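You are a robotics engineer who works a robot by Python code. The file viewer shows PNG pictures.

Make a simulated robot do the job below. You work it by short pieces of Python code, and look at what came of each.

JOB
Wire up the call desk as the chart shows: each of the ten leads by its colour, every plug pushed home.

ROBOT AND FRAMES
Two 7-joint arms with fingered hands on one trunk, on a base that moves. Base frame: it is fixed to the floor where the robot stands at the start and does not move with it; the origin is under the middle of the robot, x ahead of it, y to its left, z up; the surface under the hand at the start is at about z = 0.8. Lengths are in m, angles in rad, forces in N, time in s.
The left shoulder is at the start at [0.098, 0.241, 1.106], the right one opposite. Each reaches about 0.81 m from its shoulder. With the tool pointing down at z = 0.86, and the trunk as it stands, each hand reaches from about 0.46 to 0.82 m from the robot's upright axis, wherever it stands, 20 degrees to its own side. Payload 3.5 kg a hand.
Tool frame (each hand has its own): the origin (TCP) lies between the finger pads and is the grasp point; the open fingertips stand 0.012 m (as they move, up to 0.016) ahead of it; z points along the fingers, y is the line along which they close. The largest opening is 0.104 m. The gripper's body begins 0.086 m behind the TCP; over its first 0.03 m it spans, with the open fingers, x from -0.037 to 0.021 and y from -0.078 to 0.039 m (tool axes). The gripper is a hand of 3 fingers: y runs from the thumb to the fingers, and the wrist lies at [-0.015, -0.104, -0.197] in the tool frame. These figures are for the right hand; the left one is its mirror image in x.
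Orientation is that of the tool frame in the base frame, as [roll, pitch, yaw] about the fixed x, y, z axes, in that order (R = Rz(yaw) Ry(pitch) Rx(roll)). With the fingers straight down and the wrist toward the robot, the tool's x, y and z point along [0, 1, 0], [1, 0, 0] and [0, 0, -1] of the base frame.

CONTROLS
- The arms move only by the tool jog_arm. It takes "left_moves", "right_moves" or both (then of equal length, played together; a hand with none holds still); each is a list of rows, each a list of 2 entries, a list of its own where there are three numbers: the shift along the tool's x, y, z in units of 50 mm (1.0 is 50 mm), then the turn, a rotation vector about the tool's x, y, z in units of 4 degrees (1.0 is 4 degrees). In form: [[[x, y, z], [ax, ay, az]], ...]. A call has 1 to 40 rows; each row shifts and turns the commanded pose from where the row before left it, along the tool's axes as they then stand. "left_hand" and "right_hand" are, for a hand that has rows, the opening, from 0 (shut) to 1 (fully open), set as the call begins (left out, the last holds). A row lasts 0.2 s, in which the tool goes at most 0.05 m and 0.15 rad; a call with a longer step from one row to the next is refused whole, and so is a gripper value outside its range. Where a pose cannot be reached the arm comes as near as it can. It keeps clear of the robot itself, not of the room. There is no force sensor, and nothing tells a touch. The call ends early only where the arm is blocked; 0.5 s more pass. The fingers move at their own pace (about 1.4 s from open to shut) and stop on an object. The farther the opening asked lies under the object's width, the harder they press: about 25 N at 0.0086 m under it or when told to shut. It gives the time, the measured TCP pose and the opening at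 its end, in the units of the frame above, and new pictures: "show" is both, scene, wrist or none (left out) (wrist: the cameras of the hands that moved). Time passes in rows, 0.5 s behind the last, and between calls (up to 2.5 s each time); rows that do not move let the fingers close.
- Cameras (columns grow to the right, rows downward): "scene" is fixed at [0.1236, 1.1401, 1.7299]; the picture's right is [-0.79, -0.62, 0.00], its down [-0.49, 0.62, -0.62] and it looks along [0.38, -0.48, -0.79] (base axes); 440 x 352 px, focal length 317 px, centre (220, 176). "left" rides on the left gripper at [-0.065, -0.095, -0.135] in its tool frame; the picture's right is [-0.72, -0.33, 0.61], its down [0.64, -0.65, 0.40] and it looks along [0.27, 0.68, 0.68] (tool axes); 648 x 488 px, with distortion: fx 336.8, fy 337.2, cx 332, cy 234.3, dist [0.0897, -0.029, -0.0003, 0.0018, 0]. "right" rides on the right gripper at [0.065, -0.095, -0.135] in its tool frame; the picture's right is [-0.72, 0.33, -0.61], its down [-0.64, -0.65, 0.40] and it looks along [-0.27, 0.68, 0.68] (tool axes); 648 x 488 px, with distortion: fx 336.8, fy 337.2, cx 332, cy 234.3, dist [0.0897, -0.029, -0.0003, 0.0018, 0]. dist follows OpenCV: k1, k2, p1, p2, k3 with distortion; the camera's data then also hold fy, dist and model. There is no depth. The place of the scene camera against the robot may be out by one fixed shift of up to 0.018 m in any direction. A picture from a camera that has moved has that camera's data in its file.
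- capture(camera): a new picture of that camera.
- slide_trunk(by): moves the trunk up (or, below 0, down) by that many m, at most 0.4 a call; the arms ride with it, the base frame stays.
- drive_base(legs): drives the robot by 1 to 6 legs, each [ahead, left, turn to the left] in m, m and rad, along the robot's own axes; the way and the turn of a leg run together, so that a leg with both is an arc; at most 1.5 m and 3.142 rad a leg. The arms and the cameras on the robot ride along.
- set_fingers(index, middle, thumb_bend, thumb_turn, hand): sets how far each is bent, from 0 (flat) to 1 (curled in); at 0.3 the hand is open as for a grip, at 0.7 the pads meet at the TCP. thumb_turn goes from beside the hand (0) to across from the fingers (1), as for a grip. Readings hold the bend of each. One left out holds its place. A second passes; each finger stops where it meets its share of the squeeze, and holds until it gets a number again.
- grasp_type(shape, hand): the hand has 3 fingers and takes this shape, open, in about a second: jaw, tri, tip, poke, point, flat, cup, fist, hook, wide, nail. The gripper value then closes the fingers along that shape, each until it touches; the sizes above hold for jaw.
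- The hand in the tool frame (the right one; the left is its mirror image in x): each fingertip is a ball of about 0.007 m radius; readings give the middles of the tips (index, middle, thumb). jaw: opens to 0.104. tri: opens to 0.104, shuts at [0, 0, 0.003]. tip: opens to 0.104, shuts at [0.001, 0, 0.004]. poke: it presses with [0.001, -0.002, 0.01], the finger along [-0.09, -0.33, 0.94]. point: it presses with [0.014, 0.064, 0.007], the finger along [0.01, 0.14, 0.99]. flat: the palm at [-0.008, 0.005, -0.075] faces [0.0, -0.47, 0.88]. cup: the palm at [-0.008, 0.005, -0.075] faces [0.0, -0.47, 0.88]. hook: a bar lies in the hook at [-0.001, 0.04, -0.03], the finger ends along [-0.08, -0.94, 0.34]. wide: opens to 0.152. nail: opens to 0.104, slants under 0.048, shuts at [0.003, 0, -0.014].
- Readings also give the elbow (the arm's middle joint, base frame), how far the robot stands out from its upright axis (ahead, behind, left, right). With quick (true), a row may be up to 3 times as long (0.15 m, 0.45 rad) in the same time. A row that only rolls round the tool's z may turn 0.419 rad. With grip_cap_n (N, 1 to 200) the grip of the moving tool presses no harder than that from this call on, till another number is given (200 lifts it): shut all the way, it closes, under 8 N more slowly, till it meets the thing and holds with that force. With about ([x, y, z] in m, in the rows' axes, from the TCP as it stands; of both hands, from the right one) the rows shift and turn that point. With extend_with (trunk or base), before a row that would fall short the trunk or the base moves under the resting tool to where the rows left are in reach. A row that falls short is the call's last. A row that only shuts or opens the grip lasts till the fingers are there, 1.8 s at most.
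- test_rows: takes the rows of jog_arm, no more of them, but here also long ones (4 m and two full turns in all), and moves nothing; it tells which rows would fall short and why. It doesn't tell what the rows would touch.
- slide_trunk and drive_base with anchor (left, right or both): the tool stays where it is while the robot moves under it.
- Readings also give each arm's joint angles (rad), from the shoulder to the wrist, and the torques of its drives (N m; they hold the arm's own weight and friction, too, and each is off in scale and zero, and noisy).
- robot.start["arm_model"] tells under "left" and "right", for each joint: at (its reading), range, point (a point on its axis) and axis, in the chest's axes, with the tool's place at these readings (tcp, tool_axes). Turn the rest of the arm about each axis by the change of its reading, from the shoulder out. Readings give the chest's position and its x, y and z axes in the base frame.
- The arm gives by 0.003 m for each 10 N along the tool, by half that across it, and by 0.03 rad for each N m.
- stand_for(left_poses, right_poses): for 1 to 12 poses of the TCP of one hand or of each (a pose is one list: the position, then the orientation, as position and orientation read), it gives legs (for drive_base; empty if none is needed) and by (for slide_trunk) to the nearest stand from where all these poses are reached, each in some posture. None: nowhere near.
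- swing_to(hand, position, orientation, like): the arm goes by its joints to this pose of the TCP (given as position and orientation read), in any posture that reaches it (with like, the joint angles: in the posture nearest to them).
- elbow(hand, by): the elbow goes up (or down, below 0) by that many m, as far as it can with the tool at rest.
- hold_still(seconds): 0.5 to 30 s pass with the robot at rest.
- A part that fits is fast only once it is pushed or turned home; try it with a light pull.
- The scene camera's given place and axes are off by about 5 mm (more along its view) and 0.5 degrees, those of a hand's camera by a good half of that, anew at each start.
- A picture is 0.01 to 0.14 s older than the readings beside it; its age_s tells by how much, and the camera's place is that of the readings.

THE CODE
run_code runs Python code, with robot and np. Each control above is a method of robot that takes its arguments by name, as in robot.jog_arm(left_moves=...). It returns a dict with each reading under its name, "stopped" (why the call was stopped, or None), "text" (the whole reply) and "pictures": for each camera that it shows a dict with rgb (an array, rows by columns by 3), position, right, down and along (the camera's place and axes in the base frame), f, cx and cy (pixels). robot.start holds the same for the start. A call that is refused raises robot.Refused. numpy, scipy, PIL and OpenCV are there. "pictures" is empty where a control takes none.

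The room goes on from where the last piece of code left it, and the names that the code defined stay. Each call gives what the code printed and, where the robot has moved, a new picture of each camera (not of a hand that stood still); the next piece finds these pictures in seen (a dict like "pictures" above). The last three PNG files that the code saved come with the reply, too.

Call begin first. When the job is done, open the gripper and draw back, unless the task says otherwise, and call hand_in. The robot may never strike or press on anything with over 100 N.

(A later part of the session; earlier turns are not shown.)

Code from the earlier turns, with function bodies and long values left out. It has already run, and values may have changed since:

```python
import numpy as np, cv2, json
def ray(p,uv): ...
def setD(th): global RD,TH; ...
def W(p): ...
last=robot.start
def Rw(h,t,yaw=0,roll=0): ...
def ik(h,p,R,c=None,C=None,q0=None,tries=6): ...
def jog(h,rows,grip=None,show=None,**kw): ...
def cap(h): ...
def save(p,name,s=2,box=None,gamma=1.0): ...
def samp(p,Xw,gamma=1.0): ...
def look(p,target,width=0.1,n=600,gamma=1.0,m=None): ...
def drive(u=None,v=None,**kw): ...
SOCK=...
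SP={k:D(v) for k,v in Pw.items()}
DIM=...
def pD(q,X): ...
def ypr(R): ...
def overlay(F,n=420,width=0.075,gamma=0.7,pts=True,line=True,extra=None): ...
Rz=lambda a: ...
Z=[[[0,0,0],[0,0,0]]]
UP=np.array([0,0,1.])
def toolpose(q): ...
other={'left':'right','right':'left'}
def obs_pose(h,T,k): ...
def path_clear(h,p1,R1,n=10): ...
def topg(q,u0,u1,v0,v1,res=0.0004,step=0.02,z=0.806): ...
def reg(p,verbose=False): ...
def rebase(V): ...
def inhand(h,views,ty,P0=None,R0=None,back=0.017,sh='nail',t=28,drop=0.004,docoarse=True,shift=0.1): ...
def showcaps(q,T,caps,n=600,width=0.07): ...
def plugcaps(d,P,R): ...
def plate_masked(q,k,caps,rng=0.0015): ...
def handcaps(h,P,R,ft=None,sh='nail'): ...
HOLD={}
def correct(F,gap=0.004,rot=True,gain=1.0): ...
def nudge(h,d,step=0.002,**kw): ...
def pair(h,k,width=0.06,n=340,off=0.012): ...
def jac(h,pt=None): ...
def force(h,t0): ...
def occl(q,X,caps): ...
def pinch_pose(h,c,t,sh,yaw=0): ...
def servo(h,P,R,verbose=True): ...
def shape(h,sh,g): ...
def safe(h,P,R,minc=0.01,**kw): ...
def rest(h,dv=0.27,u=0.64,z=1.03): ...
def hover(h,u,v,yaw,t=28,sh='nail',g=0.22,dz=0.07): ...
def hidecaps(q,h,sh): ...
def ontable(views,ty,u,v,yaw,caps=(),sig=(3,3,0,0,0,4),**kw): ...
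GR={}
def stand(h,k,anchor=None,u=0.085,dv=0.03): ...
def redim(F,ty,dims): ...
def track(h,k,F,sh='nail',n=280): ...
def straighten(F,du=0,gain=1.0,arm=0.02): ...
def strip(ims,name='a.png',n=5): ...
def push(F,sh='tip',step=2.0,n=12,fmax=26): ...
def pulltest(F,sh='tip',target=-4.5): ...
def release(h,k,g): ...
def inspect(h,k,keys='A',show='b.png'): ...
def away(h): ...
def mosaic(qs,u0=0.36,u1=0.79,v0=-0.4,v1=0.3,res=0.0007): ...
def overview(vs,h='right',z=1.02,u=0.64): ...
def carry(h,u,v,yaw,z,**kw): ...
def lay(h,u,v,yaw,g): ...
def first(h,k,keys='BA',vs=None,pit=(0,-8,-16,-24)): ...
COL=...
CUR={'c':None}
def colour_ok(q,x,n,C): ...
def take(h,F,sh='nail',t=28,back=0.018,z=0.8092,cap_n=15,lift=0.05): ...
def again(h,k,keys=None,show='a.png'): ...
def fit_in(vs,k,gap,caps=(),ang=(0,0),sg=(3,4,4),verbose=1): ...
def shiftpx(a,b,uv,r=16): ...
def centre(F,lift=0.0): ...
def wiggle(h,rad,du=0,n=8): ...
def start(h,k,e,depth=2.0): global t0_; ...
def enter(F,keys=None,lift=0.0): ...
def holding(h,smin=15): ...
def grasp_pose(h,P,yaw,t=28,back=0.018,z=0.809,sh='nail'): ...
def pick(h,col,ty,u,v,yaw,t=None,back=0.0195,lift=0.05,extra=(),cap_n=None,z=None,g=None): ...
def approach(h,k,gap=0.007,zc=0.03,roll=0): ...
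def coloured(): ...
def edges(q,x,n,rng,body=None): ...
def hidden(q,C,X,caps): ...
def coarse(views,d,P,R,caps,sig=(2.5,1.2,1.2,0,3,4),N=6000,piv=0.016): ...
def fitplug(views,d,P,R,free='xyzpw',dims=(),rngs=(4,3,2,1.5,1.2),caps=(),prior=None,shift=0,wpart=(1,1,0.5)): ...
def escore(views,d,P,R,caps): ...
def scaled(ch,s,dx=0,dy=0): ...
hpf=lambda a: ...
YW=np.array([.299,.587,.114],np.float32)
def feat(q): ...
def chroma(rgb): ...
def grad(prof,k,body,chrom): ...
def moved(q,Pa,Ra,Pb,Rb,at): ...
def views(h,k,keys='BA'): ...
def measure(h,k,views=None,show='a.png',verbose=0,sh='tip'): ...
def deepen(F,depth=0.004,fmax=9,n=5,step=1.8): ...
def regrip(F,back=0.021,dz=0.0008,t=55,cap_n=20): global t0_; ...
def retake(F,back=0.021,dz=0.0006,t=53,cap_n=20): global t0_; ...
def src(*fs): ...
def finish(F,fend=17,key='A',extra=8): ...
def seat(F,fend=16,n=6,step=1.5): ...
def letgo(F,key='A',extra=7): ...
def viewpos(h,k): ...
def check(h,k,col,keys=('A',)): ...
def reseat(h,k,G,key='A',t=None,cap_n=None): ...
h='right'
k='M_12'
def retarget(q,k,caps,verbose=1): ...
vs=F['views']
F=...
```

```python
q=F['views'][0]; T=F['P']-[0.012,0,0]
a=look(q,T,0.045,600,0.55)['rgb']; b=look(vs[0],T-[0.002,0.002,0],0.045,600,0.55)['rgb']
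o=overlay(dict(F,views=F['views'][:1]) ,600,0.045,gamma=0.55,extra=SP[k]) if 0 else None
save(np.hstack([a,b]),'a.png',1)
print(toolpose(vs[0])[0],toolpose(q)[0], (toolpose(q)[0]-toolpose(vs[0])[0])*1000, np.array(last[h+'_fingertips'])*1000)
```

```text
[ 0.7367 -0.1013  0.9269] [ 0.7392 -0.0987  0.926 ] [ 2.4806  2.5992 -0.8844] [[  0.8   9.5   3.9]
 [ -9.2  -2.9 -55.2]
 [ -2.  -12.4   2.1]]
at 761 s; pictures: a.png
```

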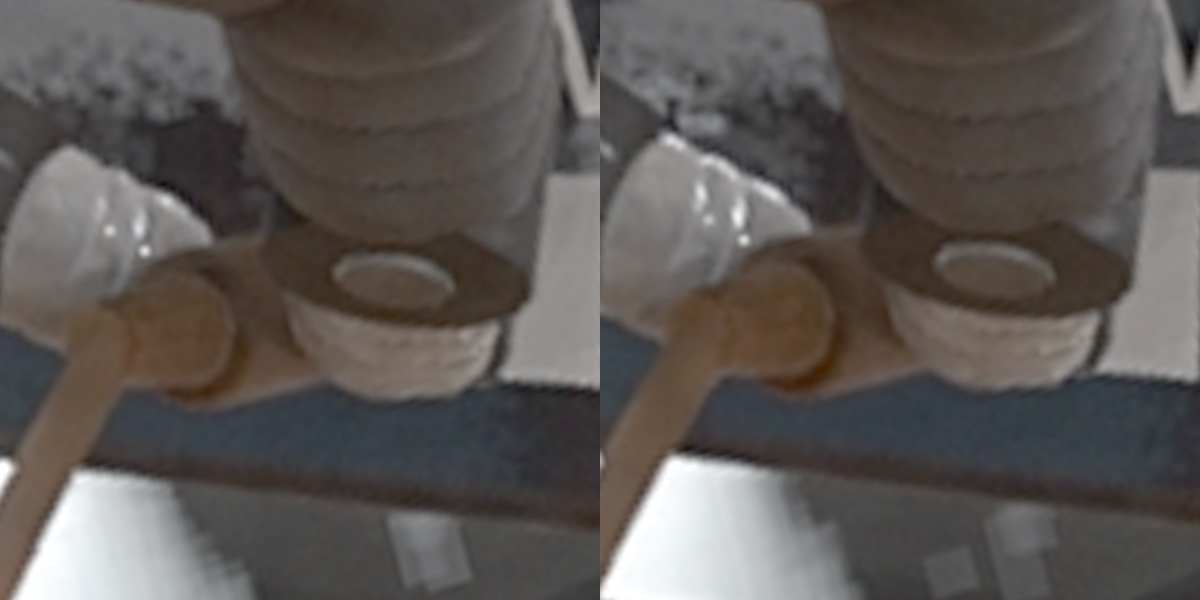

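```python
F=start(h,k,centre(F,0.0003))
if F['in']: F=deepen(F)
else: save(F['im'],'a.png',1)
```

```text
bias spread [ 0.2 -0.  -0.3  0.1 -0.2  0.   0.3 -0.1]
 gap 8.0 ang [1.4 0.4] F [ 1.2 -1.2  0.7] give 1.6 pinch [-17.7  -1.1   2.3] sep 21.6 x [ 1. -1.] med 0.20
 gap 8.0 ang [0.4 0.2] F [2.3 0.1 0.1] give 1.6 pinch [-17.2  -0.3   3.2] sep 21.0 x [ 0.3 -1.6] med 0.13
 gap 7.7 ang [-0.1 -1.1] F [ 3.1  0.6 -0.2] give 2.1 pinch [-17.6  -0.6   3.3] sep 20.5 x [ 1.1 -1.6] med 0.16
NOT IN
at 768 s; pictures: scene, right, a.png
```

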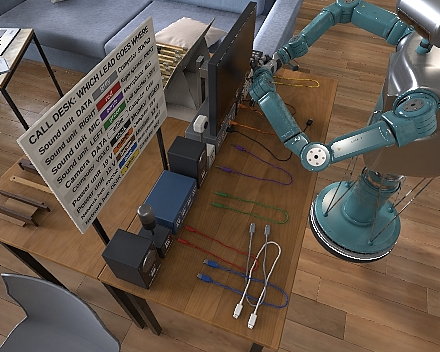

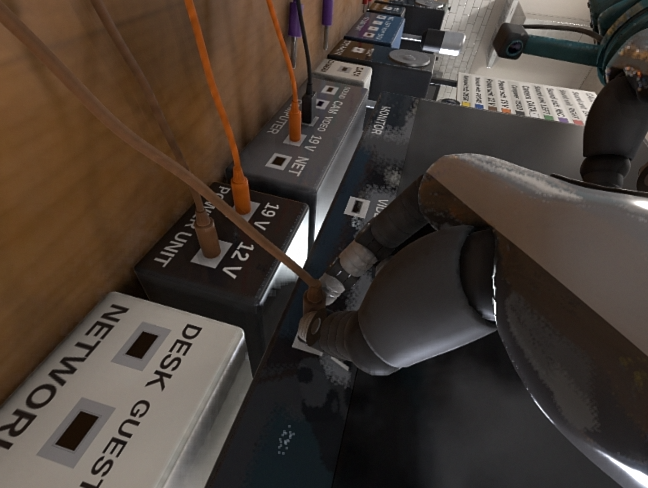

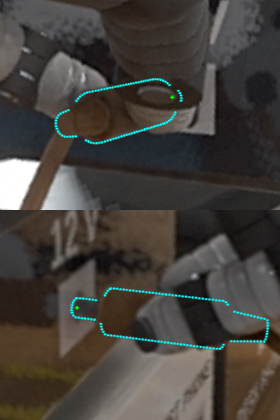

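```python
P,R=toolpose(F['views'][0]); HOLD[h]=(R.T@(F['P']-P),R.T@F['R'])
G=again(h,k,['B','A'],show='b.png')
save(np.hstack([look(q,SP[k]-[0.002,0,0],0.025,500,0.55)['rgb'] for q in G['views'][1:]]),'a.png',1)
```

```text
hand shift between views [ 0.28 -0.42  0.29]
tip [ 0.776  -0.1016  0.9211] ypr [-2.1 -1.1  0. ] sd [0.1  0.11 0.07 0.2  0.39] pinch in plug [-17.6  -0.2   3.7] med 0.16
==> tip - socket (mm) [ 1.35 -1.67 -0.55] n [16, 2, 7]
at 772 s; pictures: scene, b.png, a.png
```

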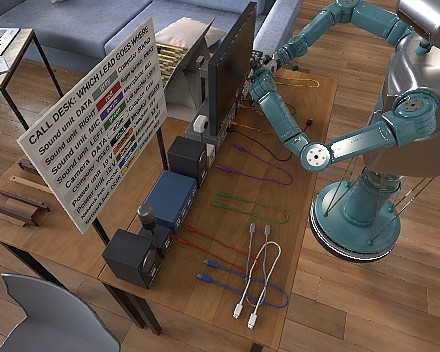

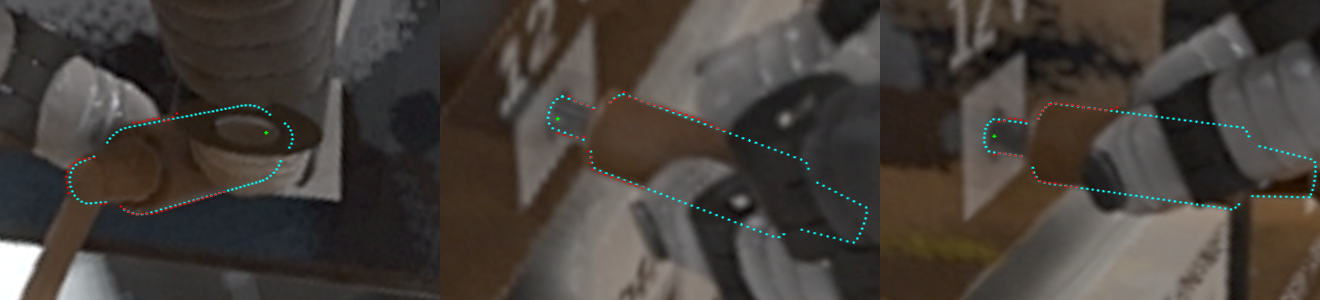

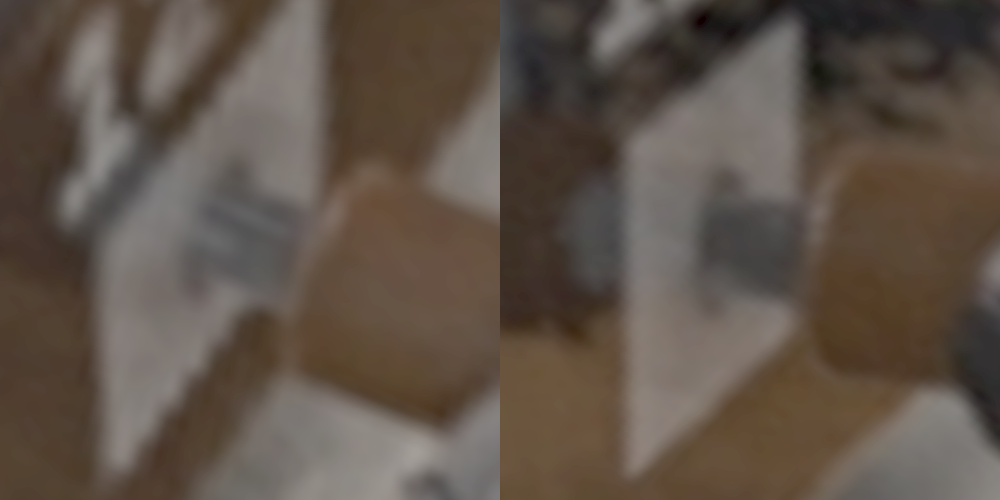

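```python
F=deepen(F,n=4)
```

```text
gap 6.5 ang [-0.6  5.2] F [-1.8 -1.4  0.8] give 0.7 pinch [-16.9  -1.3   1.5] sep 11.5 x [ 1.7 -1.4] med 0.15
 gap 5.6 ang [-0.3  4.3] F [-0.2 -0.4 -0.1] give 1.0 pinch [-14.9  -2.6  -0.5] sep 10.4 x [ 1.6 -0.6] med 0.13
 gap 5.9 ang [-2.2  5.2] F [ 0.2  0.1 -0.5] give 1.0 pinch [-12.9  -2.3  -1.3] sep 11.5 x [ 2.  -0.4] med 0.12
 gap 4.7 ang [10.7  8.3] F [0.3 0.1 0.1] give 1.5 pinch [-12.3   1.1  -5.4] sep 11.5 x [ 2.  -0.4] med 0.21
at 780 s; pictures: scene, right, a.png
```

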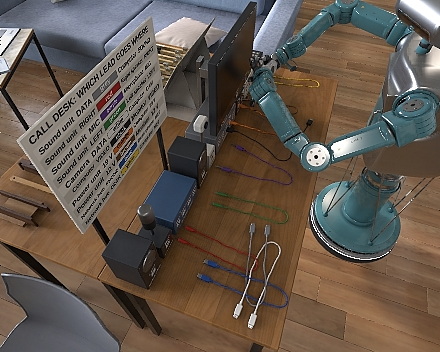

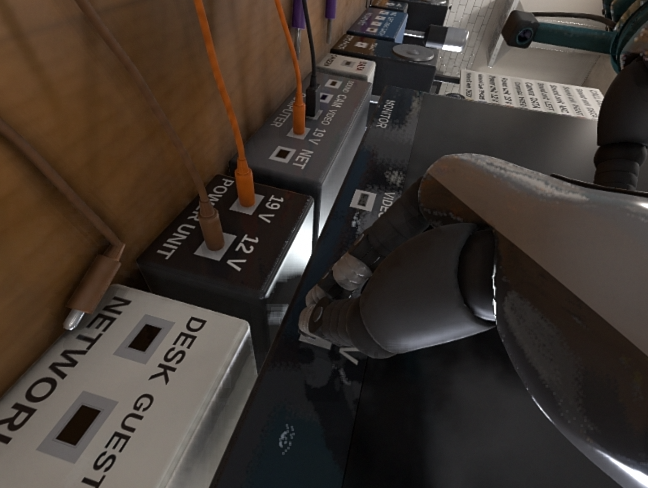

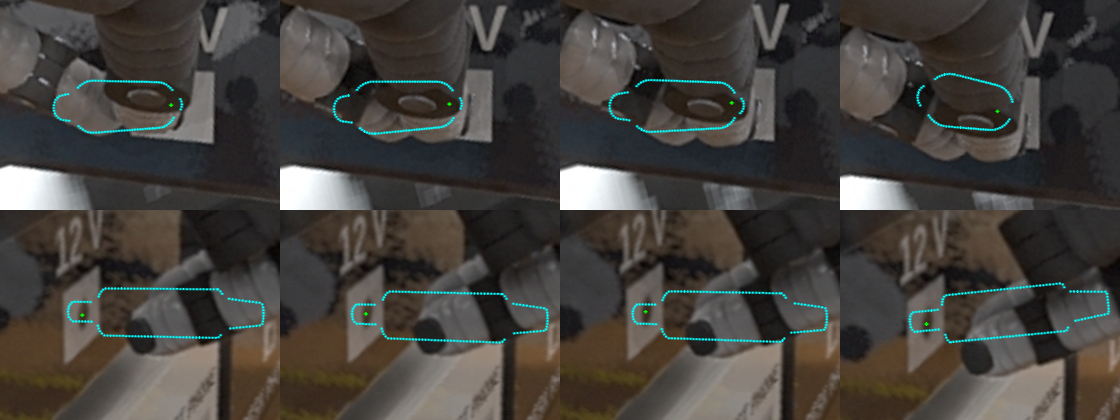

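```python
nudge(h,[-30,0,10],step=0.01); away(h)
def deepen(F,depth=0.004,fmax=9,n=5,step=1.8):
    h,k=F['h'],F['k']; pl=F['d']['pl']/1000; ims=[]
    for i in range(n):
        straighten(F,step,0.6); F=track(h,k,F,'tip'); ims.append(F['im'])
        if pl-F['gap']>depth or F['f'][0]>fmax or abs(F['pinch'][2])>6.2 or F['sep']<15: break
    strip(ims); F['depth']=pl-F['gap']; return F
qs=overview([-0.18],z=0.96,u=0.66); save(topg(qs[0],0.55,0.79,-0.25,0.02,0.0003),'a.png',1)
```

```text
at 788 s; pictures: scene, right, left, a.png
```

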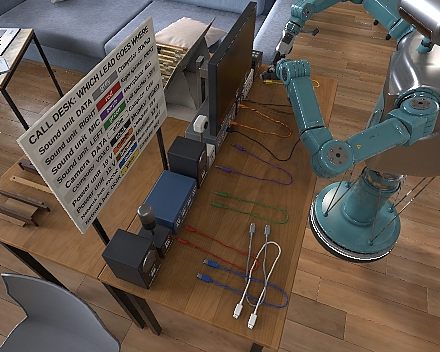

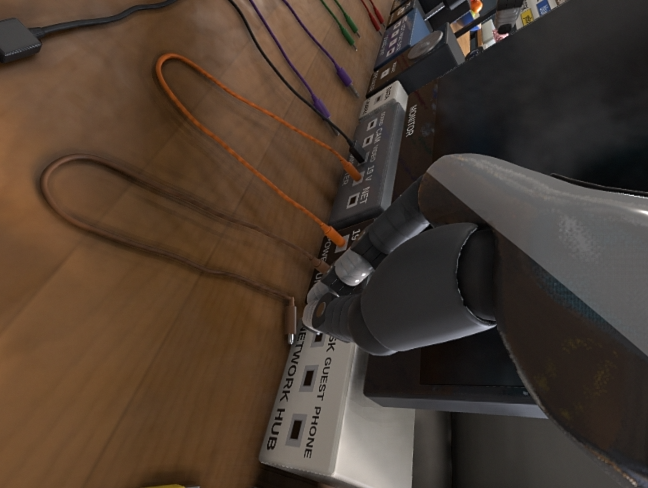

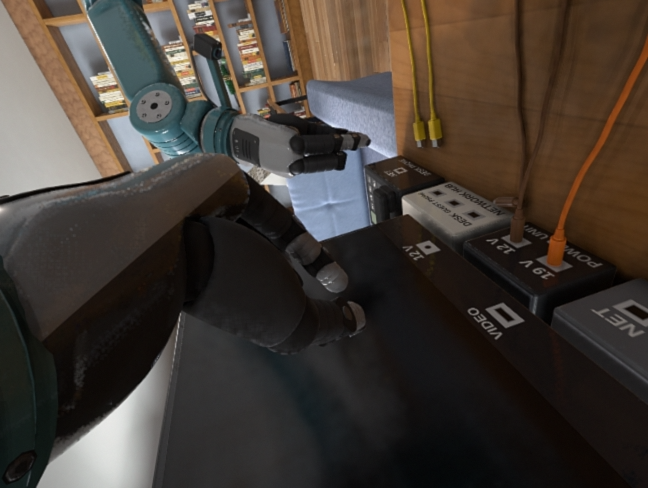

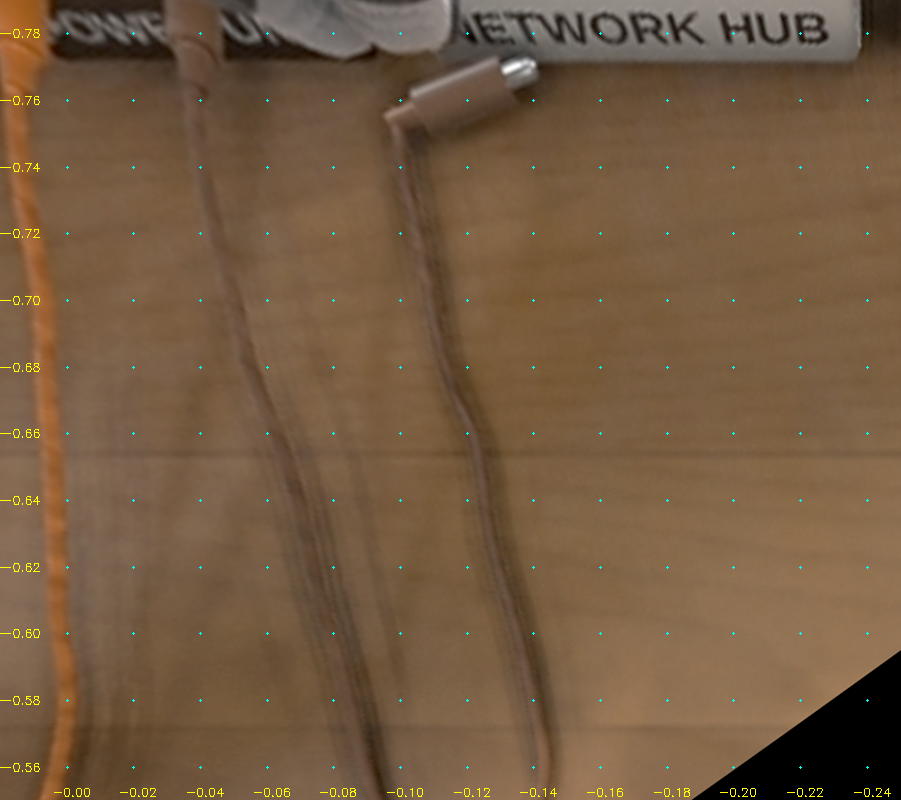

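```python
def tipsz(h):
    P,R=toolpose(reg(cap(h))); ft=np.array(last[h+'_fingertips']); return (ft[[0,2]]@R.T+P)
def cablepose(h,u,v,yaw,z,t=40): return grasp_pose(h,[u,v,0],yaw,t=t,back=0,z=z,sh='tip')
jog(h,Z,14/104)
P,R=cablepose(h,0.675,-0.117,13,0.807); safe(h,P+UP*0.03,R); servo(h,P+UP*0.004,R); t0_=np.array(last[h+'_joint torques']); servo(h,P,R); print(tipsz(h),force(h,t0_))
for i in range(3):
    nudge(h,[0,0,-1.2]); print(tipsz(h)[:,2],force(h,t0_),np.array(last[h+'_fingertips'])[[0,2]].ravel()*1000)
q=reg(cap(h)); save(look(q,[0.675,-0.117,0.803],0.06,500,0.6)['rgb'],'a.png',1)
```

```text
servo [  0.6   0.8 -27. ]
servo [ 0.9 -0.1 -3.2]
[[ 0.6718 -0.1041  0.8088]
 [ 0.6794 -0.1308  0.8089]] [ 2.6  2.4 -5.7]
[0.8087 0.8093] [ 2.8  2.5 -6. ] [  0.7  12.6   4.1  -1.3 -13.7   3. ]
[0.8086 0.8093] [ 3.   2.6 -7.9] [  0.7  12.6   4.1  -1.3 -13.7   3. ]
[0.8082 0.809 ] [ 3.   2.6 -9.7] [  0.7  12.6   4.1  -1.1 -14.7   2.6]
at 794 s; pictures: scene, right, a.png
```

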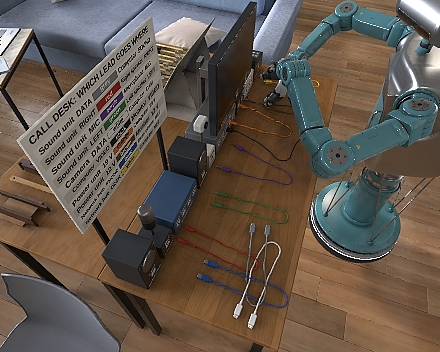

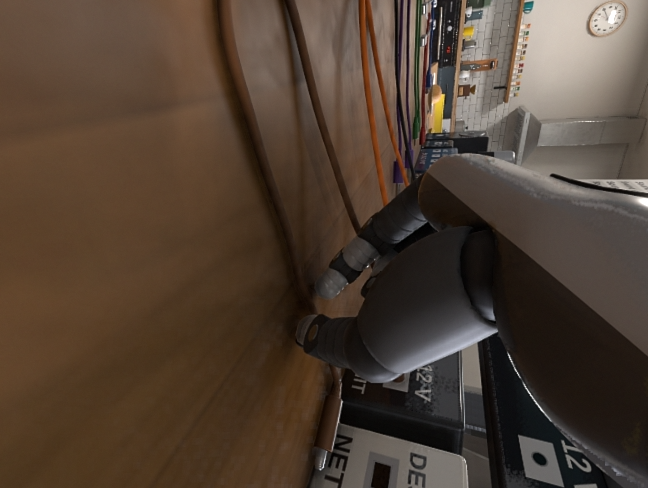

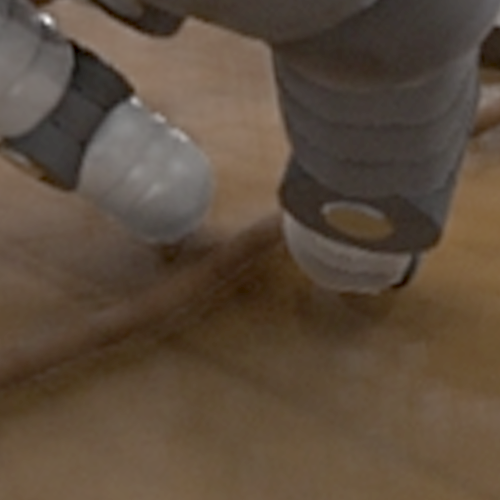

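```python
nudge(h,[0,0,3.0]); jog(h,Z,0.0,grip_cap_n=8); print(np.array(last[h+'_fingertips'])[[0,2]].ravel()*1000)
nudge(h,[-25,-6,0],step=0.006); q=reg(cap(h)); print(tipsz(h),force(h,t0_))
save(look(reg(cap('left')),[0.70,-0.117,0.803],0.2,600,0.6)['rgb'],'a.png',1)
```

```text
[ 2.5  5.2  3.8  0.5 -5.4  4.2]
[[ 0.6496 -0.1189  0.8085]
 [ 0.6527 -0.1267  0.8094]] [-0.9  0.7 -5.4]
at 798 s; pictures: scene, right, a.png
```

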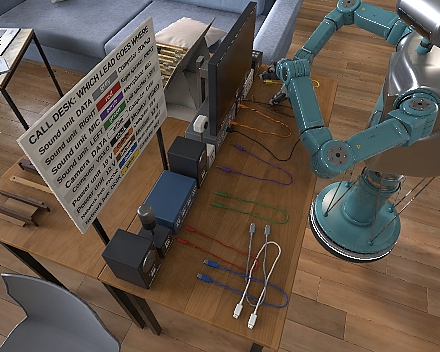

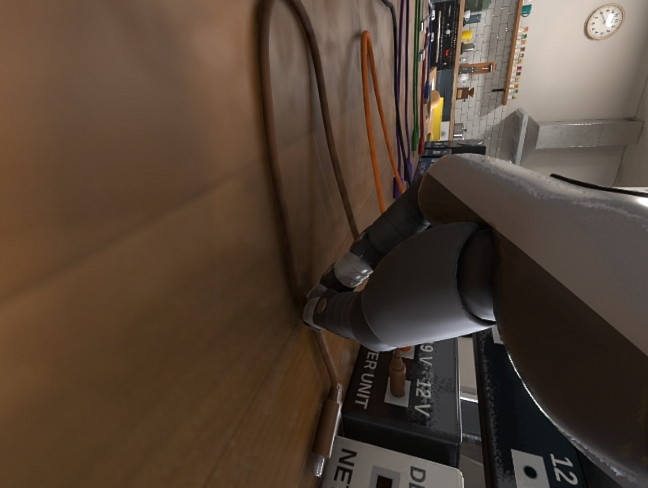

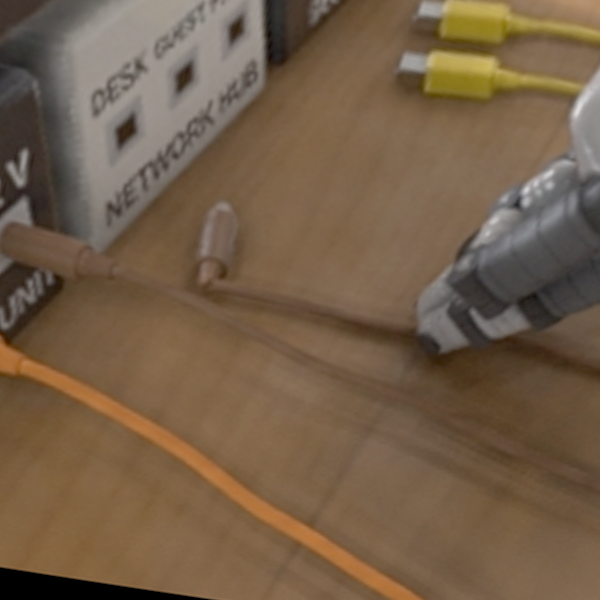

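```python
nudge(h,[-40,-30,0],step=0.008); jog(h,Z,14/104); nudge(h,[0,0,30],step=0.01)
qs=overview([-0.24],z=0.93,u=0.66); save(topg(qs[0],0.52,0.79,-0.35,-0.02,0.00035),'a.png',1)
```

```text
at 804 s; pictures: scene, right, a.png
```

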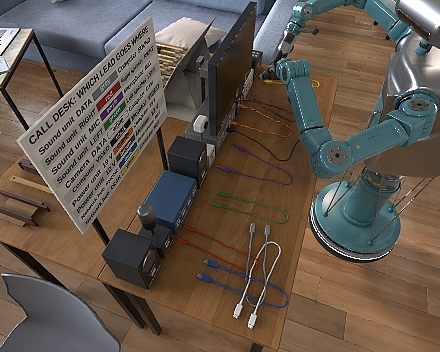

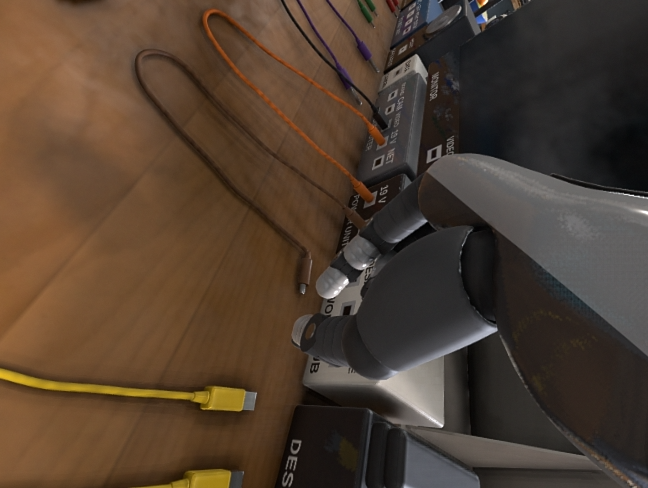

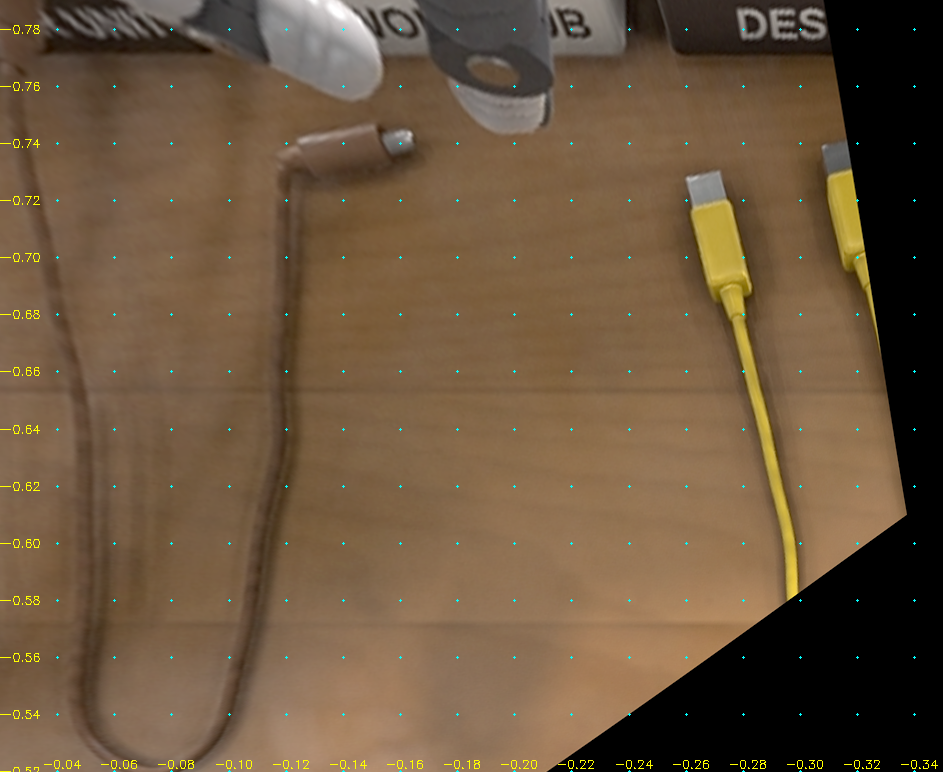

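```python
P,R=cablepose(h,0.70,-0.1195,0,0.8065,t=54); safe(h,P+UP*0.03,R); safe(h,P+UP*0.008,R,fromcmd=True); servo(h,P+UP*0.004,R); t0_=np.array(last[h+'_joint torques']); servo(h,P,R); print(tipsz(h),force(h,t0_))
jog(h,Z,0.0,grip_cap_n=10); nudge(h,[0,0,-1.5]); print(np.array(last[h+'_fingertips'])[[0,2]].ravel()*1000,tipsz(h),force(h,t0_))
ims=[]
for i in range(3):
    nudge(h,[-25,0,0],step=0.006); print(tipsz(h),force(h,t0_)); ims.append(look(reg(cap('left')),[0.69,-0.13,0.803],0.16,400,0.6)['rgb'])
save(np.hstack(ims),'a.png',1)
```

```text
servo [ 1.6  1.  -3.2]
servo [-0.7  0.2 -5. ]
[[ 0.6992 -0.1041  0.8075]
 [ 0.7006 -0.1337  0.8092]] [ 2.5  2.8 -5.3]
[ 4.6  6.8  5.2  0.7 -3.6  4. ] [[ 0.7005 -0.1101  0.8083]
 [ 0.7021 -0.1207  0.8116]] [ -3.1   1.1 -16.2]
[[ 0.6753 -0.1127  0.8068]
 [ 0.6777 -0.1226  0.8104]] [ -6.1  -0.  -16. ]
[[ 0.6509 -0.1126  0.807 ]
 [ 0.6533 -0.1224  0.8105]] [ -7.2  -0.4 -15.2]
[[ 0.6266 -0.1128  0.807 ]
 [ 0.629  -0.1227  0.8105]] [ -8.4  -1.1 -15.9]
at 816 s; pictures: scene, right, a.png
```

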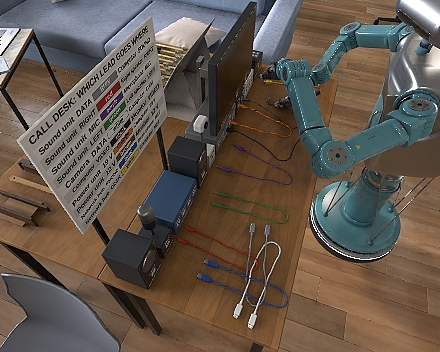

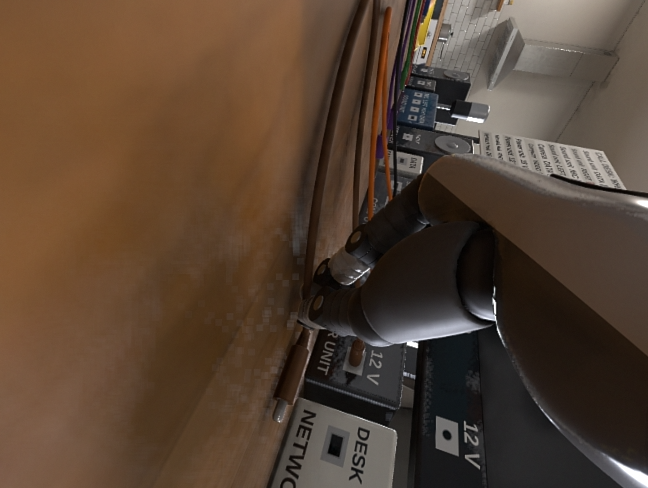

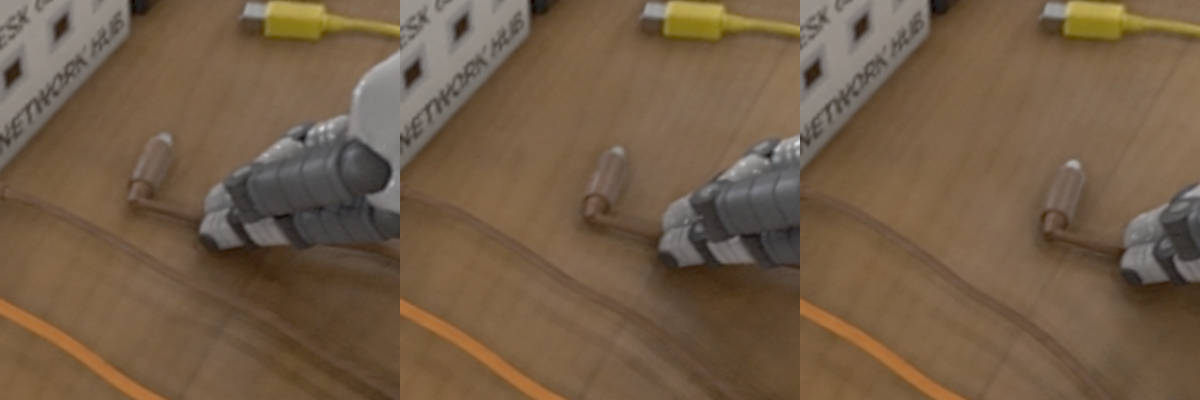

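```python
nudge(h,[0,0,3]); jog(h,Z,20/104); nudge(h,[0,0,30],step=0.01)
qs=overview([-0.22],z=0.92,u=0.63); save(topg(qs[0],0.52,0.79,-0.35,-0.02,0.00035),'a.png',1)
for t in (15,30,45,54):
    P,R=grasp_pose(h,[0.665,-0.155,0],-85,t=t,back=0.0195,z=0.807,sh='tip'); print(t,ik(h,P,R))
```

```text
15 (np.float64(0.001416557020276981), array([ 1.5907,  0.2997, -1.6824,  1.6842,  0.6041, -1.4973,  1.3179]), np.float64(1.2200937596850165e-05), np.float64(4.4354241617693276e-05))
30 (np.float64(0.0025290751708354695), array([ 1.666 ,  0.1192, -1.8314,  1.5447,  0.6487, -1.6329,  1.279 ]), np.float64(1.8050865564212462e-05), np.float64(6.669636795828091e-05))
45 (np.float64(0.004181592184031114), array([ 1.6238, -0.0426, -1.886 ,  1.3618,  0.5932, -1.7782,  1.14  ]), np.float64(2.897154937211558e-05), np.float64(9.474362429540747e-05))
54 (np.float64(0.004789267949695994), array([ 0.9211, -0.217 , -0.9773,  1.2308, -0.6806, -1.7902,  0.3126]), np.float64(3.9176610632943914e-05), np.float64(0.00010832158825157283))
at 821 s; pictures: scene, right, a.png
```

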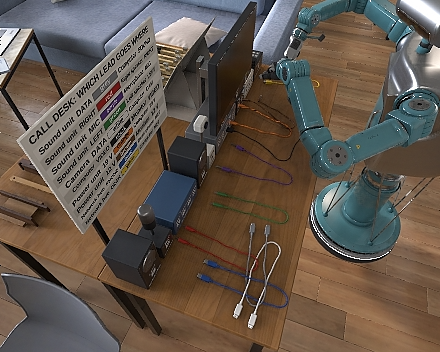

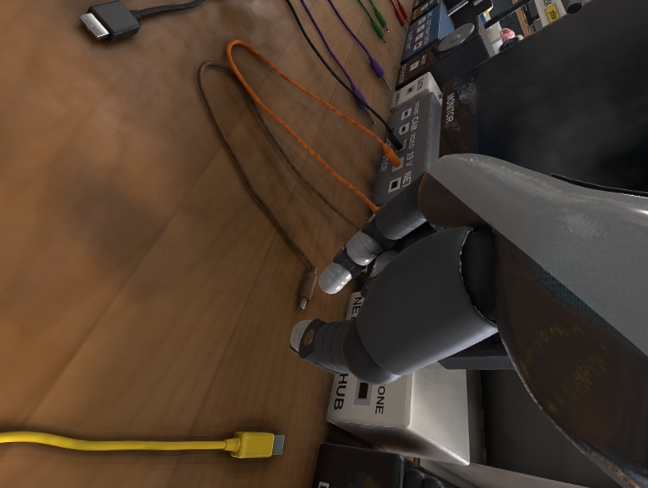

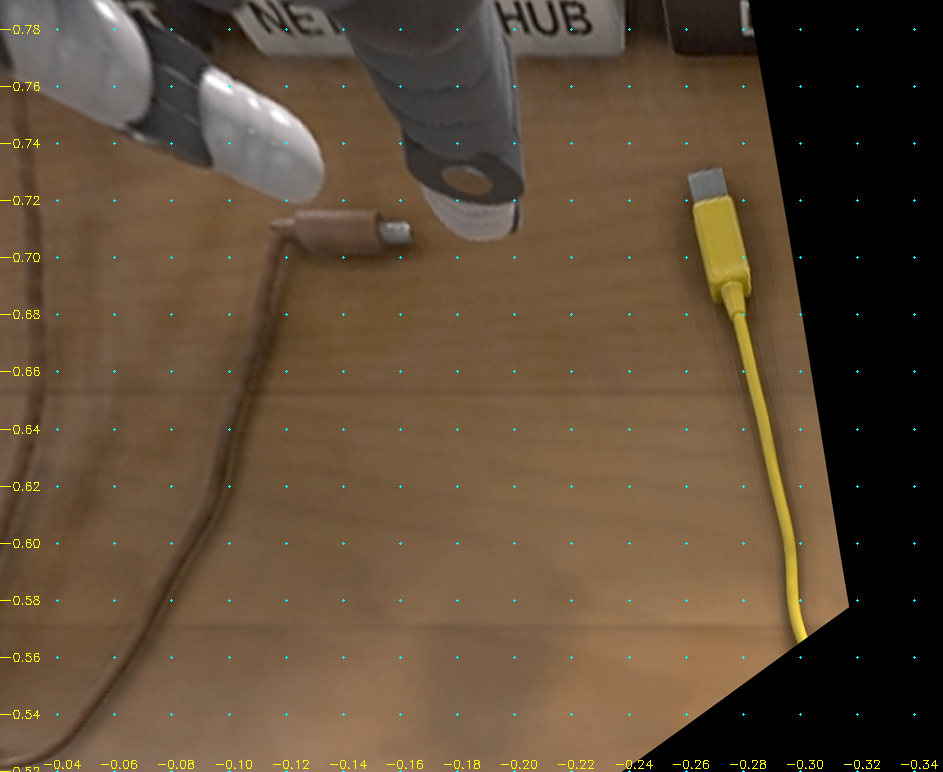

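```python
CUR['c']='brown'
ql=reg(cap('left')); F=ontable([qs[0],ql],'dc12',0.708,-0.153,-94,caps=hidecaps(qs[0],h,'tip')); save(overlay(F,360,pts=False)[50:-50],'c.png',1)
safe('left',[0.66,0.25,1.1],Rw('left',55,-25))
F['yaw']=-84; jog(h,Z,19/104)
P,R=grasp_pose(h,F['P'],F['yaw'],t=30,back=0.017,z=0.8075,sh='tip'); safe(h,P+[-0.02,0,0.07],R); print(path_clear(h,P,R))
F['P']=F['P']-F['R'][:,0]*0.015+Rz(-84)[:,0]*0.015
take(h,F,sh='tip',t=30,back=0.015,z=0.8078,cap_n=7,lift=0.015); print(holding(h))
if holding(h):
    carry(h,0.66,-0.20,-5,0.825,step=0.03,astep=0.14); carry(h,0.66,-0.20,-5,0.809,step=0.008,fromcmd=True); print(holding(h)); jog(h,Z,19/104); nudge(h,[0,0,50],step=0.012)
q=reg(cap(h)); save(topg(q,0.52,0.79,-0.35,-0.02,0.0005),'a.png',1)
```

```text
dc12 [ 0.7091 -0.154   0.8055] [-89.7   0.    0. ] [0.33 0.37 0.32] 0.26
(np.float64(0.235), np.float64(0.757), np.float64(0.793))
tips z [0.8083 0.8096]
sep closed 21.3 lifted 22.3 [  1.1   9.8   4.8  -1.1 -12.3   3. ]
True
False
at 838 s; pictures: scene, right, left, c.png, a.png
```

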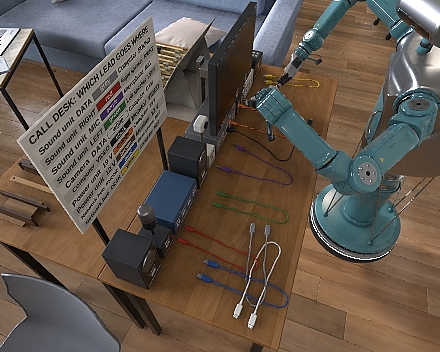

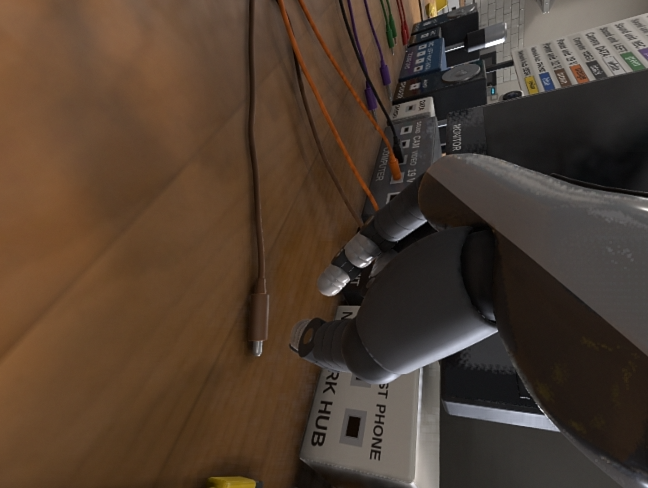

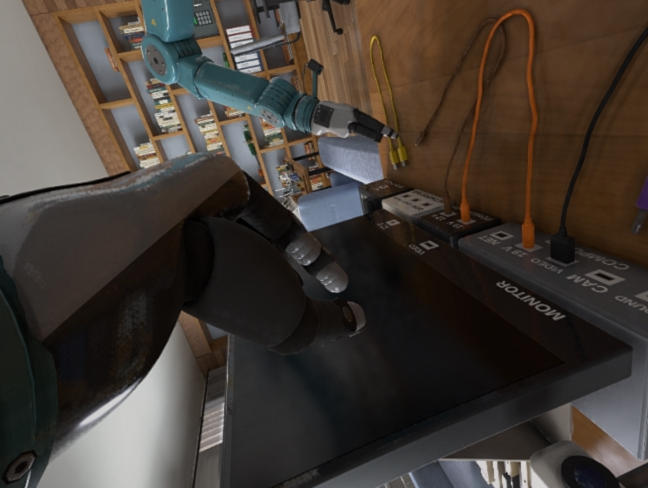

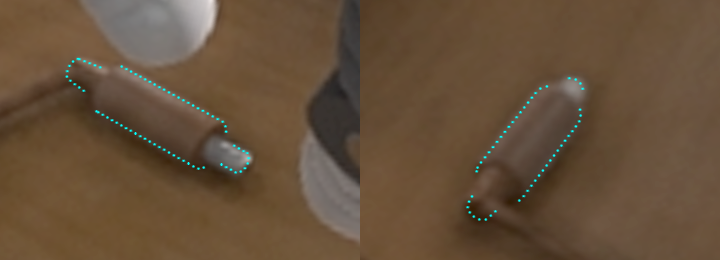

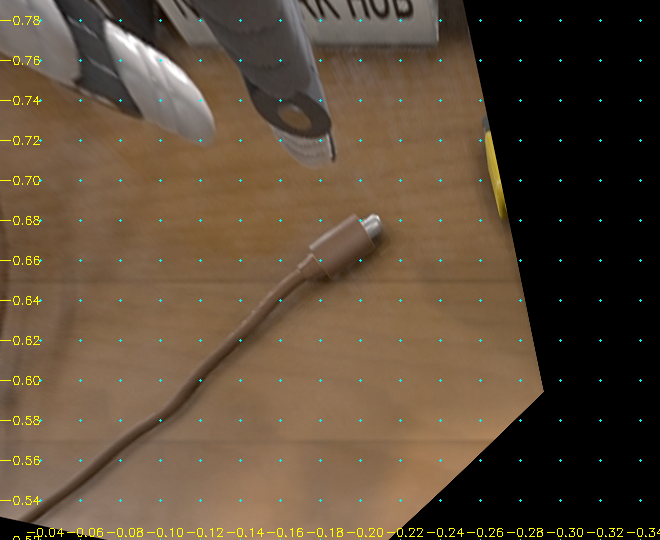

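```python
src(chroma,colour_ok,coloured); print(COL)
qa=overview([-0.30],z=0.90,u=0.66)[0]
safe(h,[0.66,-0.24,0.88],Rw(h,35,-25)); qb=reg(cap(h))
safe('left',[0.69,-0.06,0.99],Rw('left',65,-40)); ql=reg(cap('left')); print(qa['n'],qb['n'],ql['n'])
save(np.hstack([topg(q,0.58,0.76,-0.35,-0.18,0.0004,z=0.802) for q in (qa,qb,ql)]),'a.png',1)
```

```text
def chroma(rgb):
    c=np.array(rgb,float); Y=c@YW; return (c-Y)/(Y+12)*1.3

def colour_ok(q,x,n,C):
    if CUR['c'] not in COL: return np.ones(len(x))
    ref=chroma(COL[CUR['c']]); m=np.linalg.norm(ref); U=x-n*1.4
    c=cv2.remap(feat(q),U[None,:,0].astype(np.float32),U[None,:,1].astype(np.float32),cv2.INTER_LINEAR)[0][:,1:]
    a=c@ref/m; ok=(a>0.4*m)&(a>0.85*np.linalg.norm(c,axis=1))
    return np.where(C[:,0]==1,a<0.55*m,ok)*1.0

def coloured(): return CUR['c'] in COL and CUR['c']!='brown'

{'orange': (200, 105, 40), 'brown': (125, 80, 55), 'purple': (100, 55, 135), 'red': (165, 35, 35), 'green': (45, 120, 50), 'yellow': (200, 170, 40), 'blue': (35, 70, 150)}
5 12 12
at 847 s; pictures: scene, right, left, a.png
```

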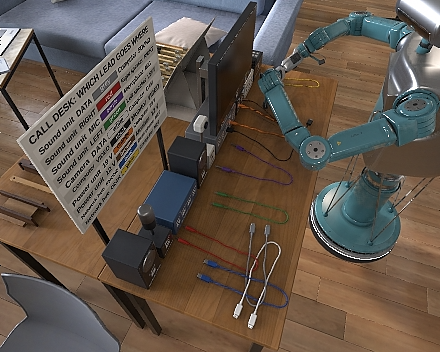

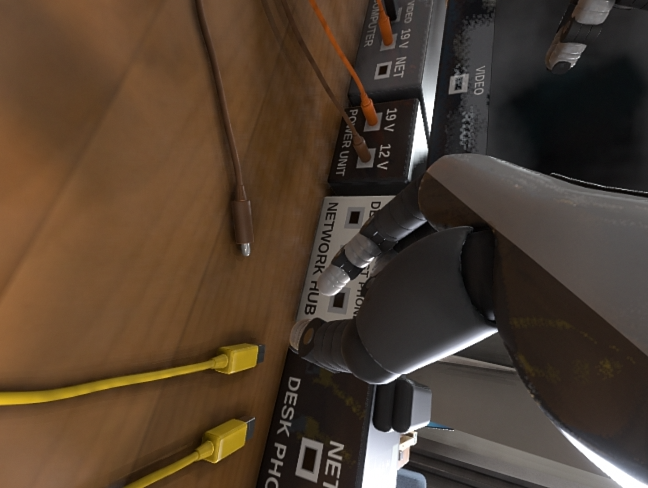

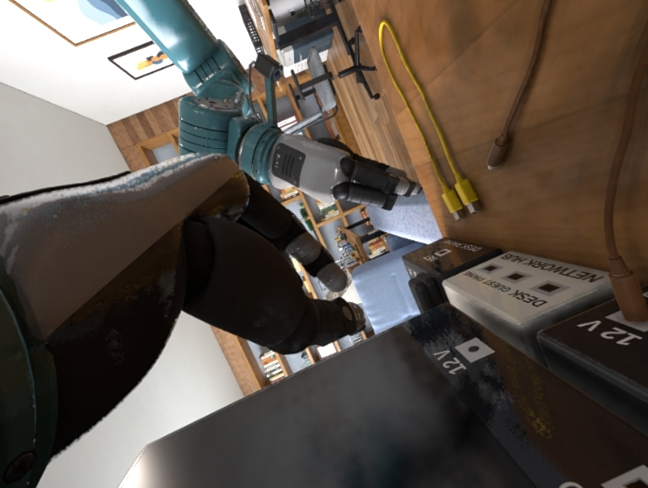

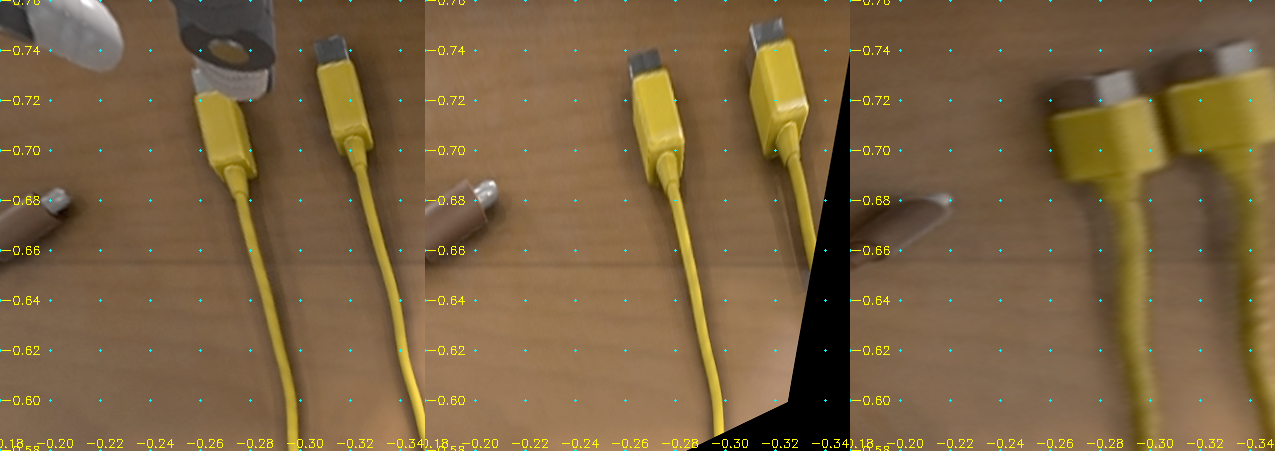

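```python
def cable_at(q,u,v,col,z=0.802,r=0.012,res=0.0002):
    vs_,us_=np.meshgrid(np.arange(v+r,v-r,-res),np.arange(u+r,u-r,-res)); X=np.stack([us_,vs_,np.full_like(us_,z)],-1)
    im=samp(q,X@RD.T).astype(float); Y=im@YW
    if col in COL:
        ch=(im-Y[...,None])/(Y[...,None]+12); bg=np.median(ch.reshape(-1,3),0); d=chroma(COL[col])/1.3-bg; s=(ch-bg)@d/(d@d)
    else: s=(Y-np.median(Y))*(-1 if col=='black' else 1)
    m=(s>0.5*np.percentile(s,93))&((us_-u)**2+(vs_-v)**2<r*r); p=X[m][:,:2]; c=p.mean(0); w,V=np.linalg.eigh(np.cov(p.T)); a=V[:,1]*np.sign(V[0,1])
    c=c+a*(([u,v]-c)@a); return c,np.degrees(np.arctan2(a[1],a[0])),np.sqrt(12*w[0])*1000
for q in (qa,qb,ql): print(cable_at(q,0.625,-0.291,'yellow'))
CUR['c']='yellow'; DIM['rj'].update(L=28,w=14.5,h=12,pl=10,s0=7,s1=4.6,sl=10)
vs=[qa,qb,ql]
Fy=ontable(vs,'rj',0.729,-0.315,12)
for i in range(2):
    Gy=fitplug(vs,Fy['d'],Fy['P'],Fy['R'],free='xyzw',dims=('L','w','h','pl','pw','ph'),rngs=(3,2,1.5,1.2),shift=0.3); Fy=Gy
print(Gy['d'],Gy['P'],ypr(Gy['R']),Gy['sd'].round(2),Gy['med']); save(overlay(Gy,420,0.07),'a.png',1)
```

```text
(array([ 0.6249, -0.2908]), np.float64(13.864779364411545), np.float64(5.592404628103987))
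(array([ 0.6251, -0.2913]), np.float64(11.71812707388489), np.float64(5.3543125515257435))
(array([ 0.625 , -0.2913]), np.float64(5.096657250919193), np.float64(7.316808096479144))
rj [ 0.7278 -0.3157  0.806 ] [13.8  0.   0. ] [0.22 0.19 0.13] 0.29
{'round': False, 'L': np.float64(27.10038505394858), 'w': np.float64(13.890063752476534), 'h': np.float64(12.232963025018798), 'pl': np.float64(12.079952795393307), 'pw': np.float64(11.799113471566379), 'ph': np.float64(8.287494337279503), 's0': 7, 's1': 4.6, 'sl': 10} [ 0.7261 -0.3163  0.8064] [13.5  0.   0. ] [0.38 0.15 0.26 0.1  0.25 0.05 0.09 0.27 0.11 0.21] 0.09753519325681755
at 847 s; pictures: a.png
```

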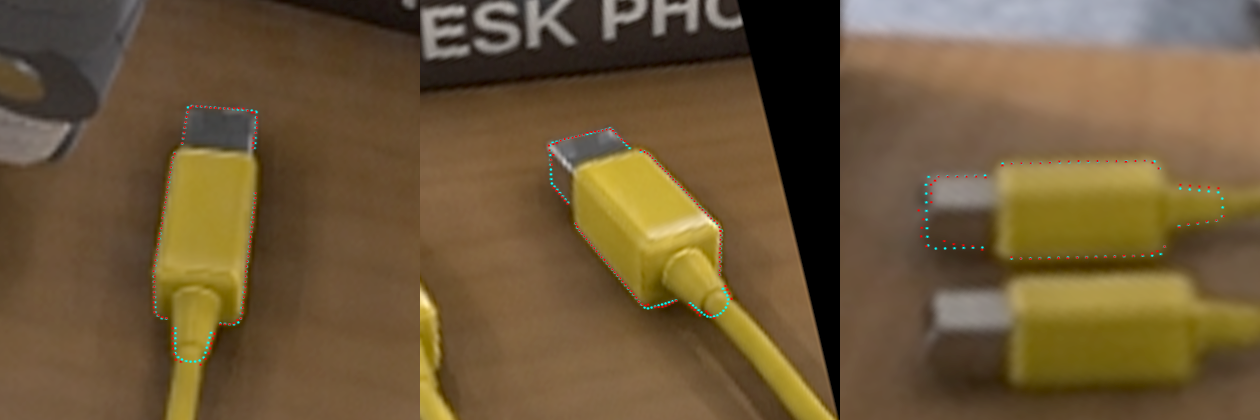

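```python
DIM['rj'].update(L=27.3,w=14,h=12.2,pl=12,pw=11.8,ph=8.2)
def sep(h):
    ft=np.array(last[h+'_fingertips']); return np.linalg.norm(ft[0]-ft[2])*1000
def pinchpose(h,c,yaw,z): G=GR[h]; return grasp_pose(h,[c[0],c[1],0],yaw,t=G['t'],back=0,z=z,sh='tip')
def anvil(h,c,yaw,r,dc=0.0045,under=0.0006,ims=None):
    global t0_
    z=0.8+dc+r-0.0006; P,R=pinchpose(h,c,yaw,z); o=other[h]
    def snap(tag):
        print(tag,'tips z',((tipsz(h)[:,2]-0.8)*1000).round(1),'sep %.1f'%sep(h),force(h,t0_))
        if ims is not None: ims.append(look(reg(cap(o)),[c[0]+0.005,c[1],0.808],0.06,330,0.6)['rgb'])
    safe(h,P+UP*0.012,R,step=0.03,astep=0.14); servo(h,P+UP*0.003,R,False); t0_=np.array(last[h+'_joint torques']); snap('over')
    jog(h,Z,0.0,grip_cap_n=2); servo(h,P-UP*under,R,False); snap('down')
    if tipsz(h)[:,2].mean()>z+0.0006+0.0003: servo(h,P-UP*under,R,False); snap('down2')
    jog(h,Z,0.0,grip_cap_n=15); nudge(h,[0,0,12],step=0.005); snap('lifted')
safe('left',[0.66,0.1,1.05],Rw('left',60,-30)); drive(0.085,-0.15)
safe('left',*obs_pose('left',np.array([0.69,-0.19,0.82]),'A'))
F=pick(h,'brown','dc12',0.675,-0.203,-52,t=52,lift=0.013)
ims=[]; anvil(h,[0.625,-0.291],-28,0.0055,ims=ims); save(np.hstack(ims),'a.png',1)
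```

```text
base [ 0.0807 -0.1501  0.0113]
Traceback (most recent call last):
  File "code130", line 17, in <module>
    F=pick(h,'brown','dc12',0.675,-0.203,-52,t=52,lift=0.013)
  File "code90", line 7, in pick
    q=hover(h,u,v,yaw,t=40,sh='tip',g=g or (d['w']+(9 if rnd else 11))/104,dz=0.065)
  File "code58", line 14, in hover
    P,R=grasp_pose(h,[u,v,0.8],yaw,t=t,sh=sh,z=0.809+dz); safe(h,P,R); shape(h,sh,g); return reg(cap(h))
                                                          ~~~~^^^^^^^
  File "code58", line 9, in safe
    assert pc[0]>min(minc,c0[0]-0.002) and pc[1]<max(0.772,c0[1]+0.001),('path',pc)
           ^^^^^^^^^^^^^^^^^^^^^^^^^^^^^^^^^^^^^^^^^^^^^^^^^^^^^^^^^^^^
AssertionError: ('path', (np.float64(-0.016), np.float64(0.698), np.float64(0.859)))
at 852 s; pictures: scene, right, left
```

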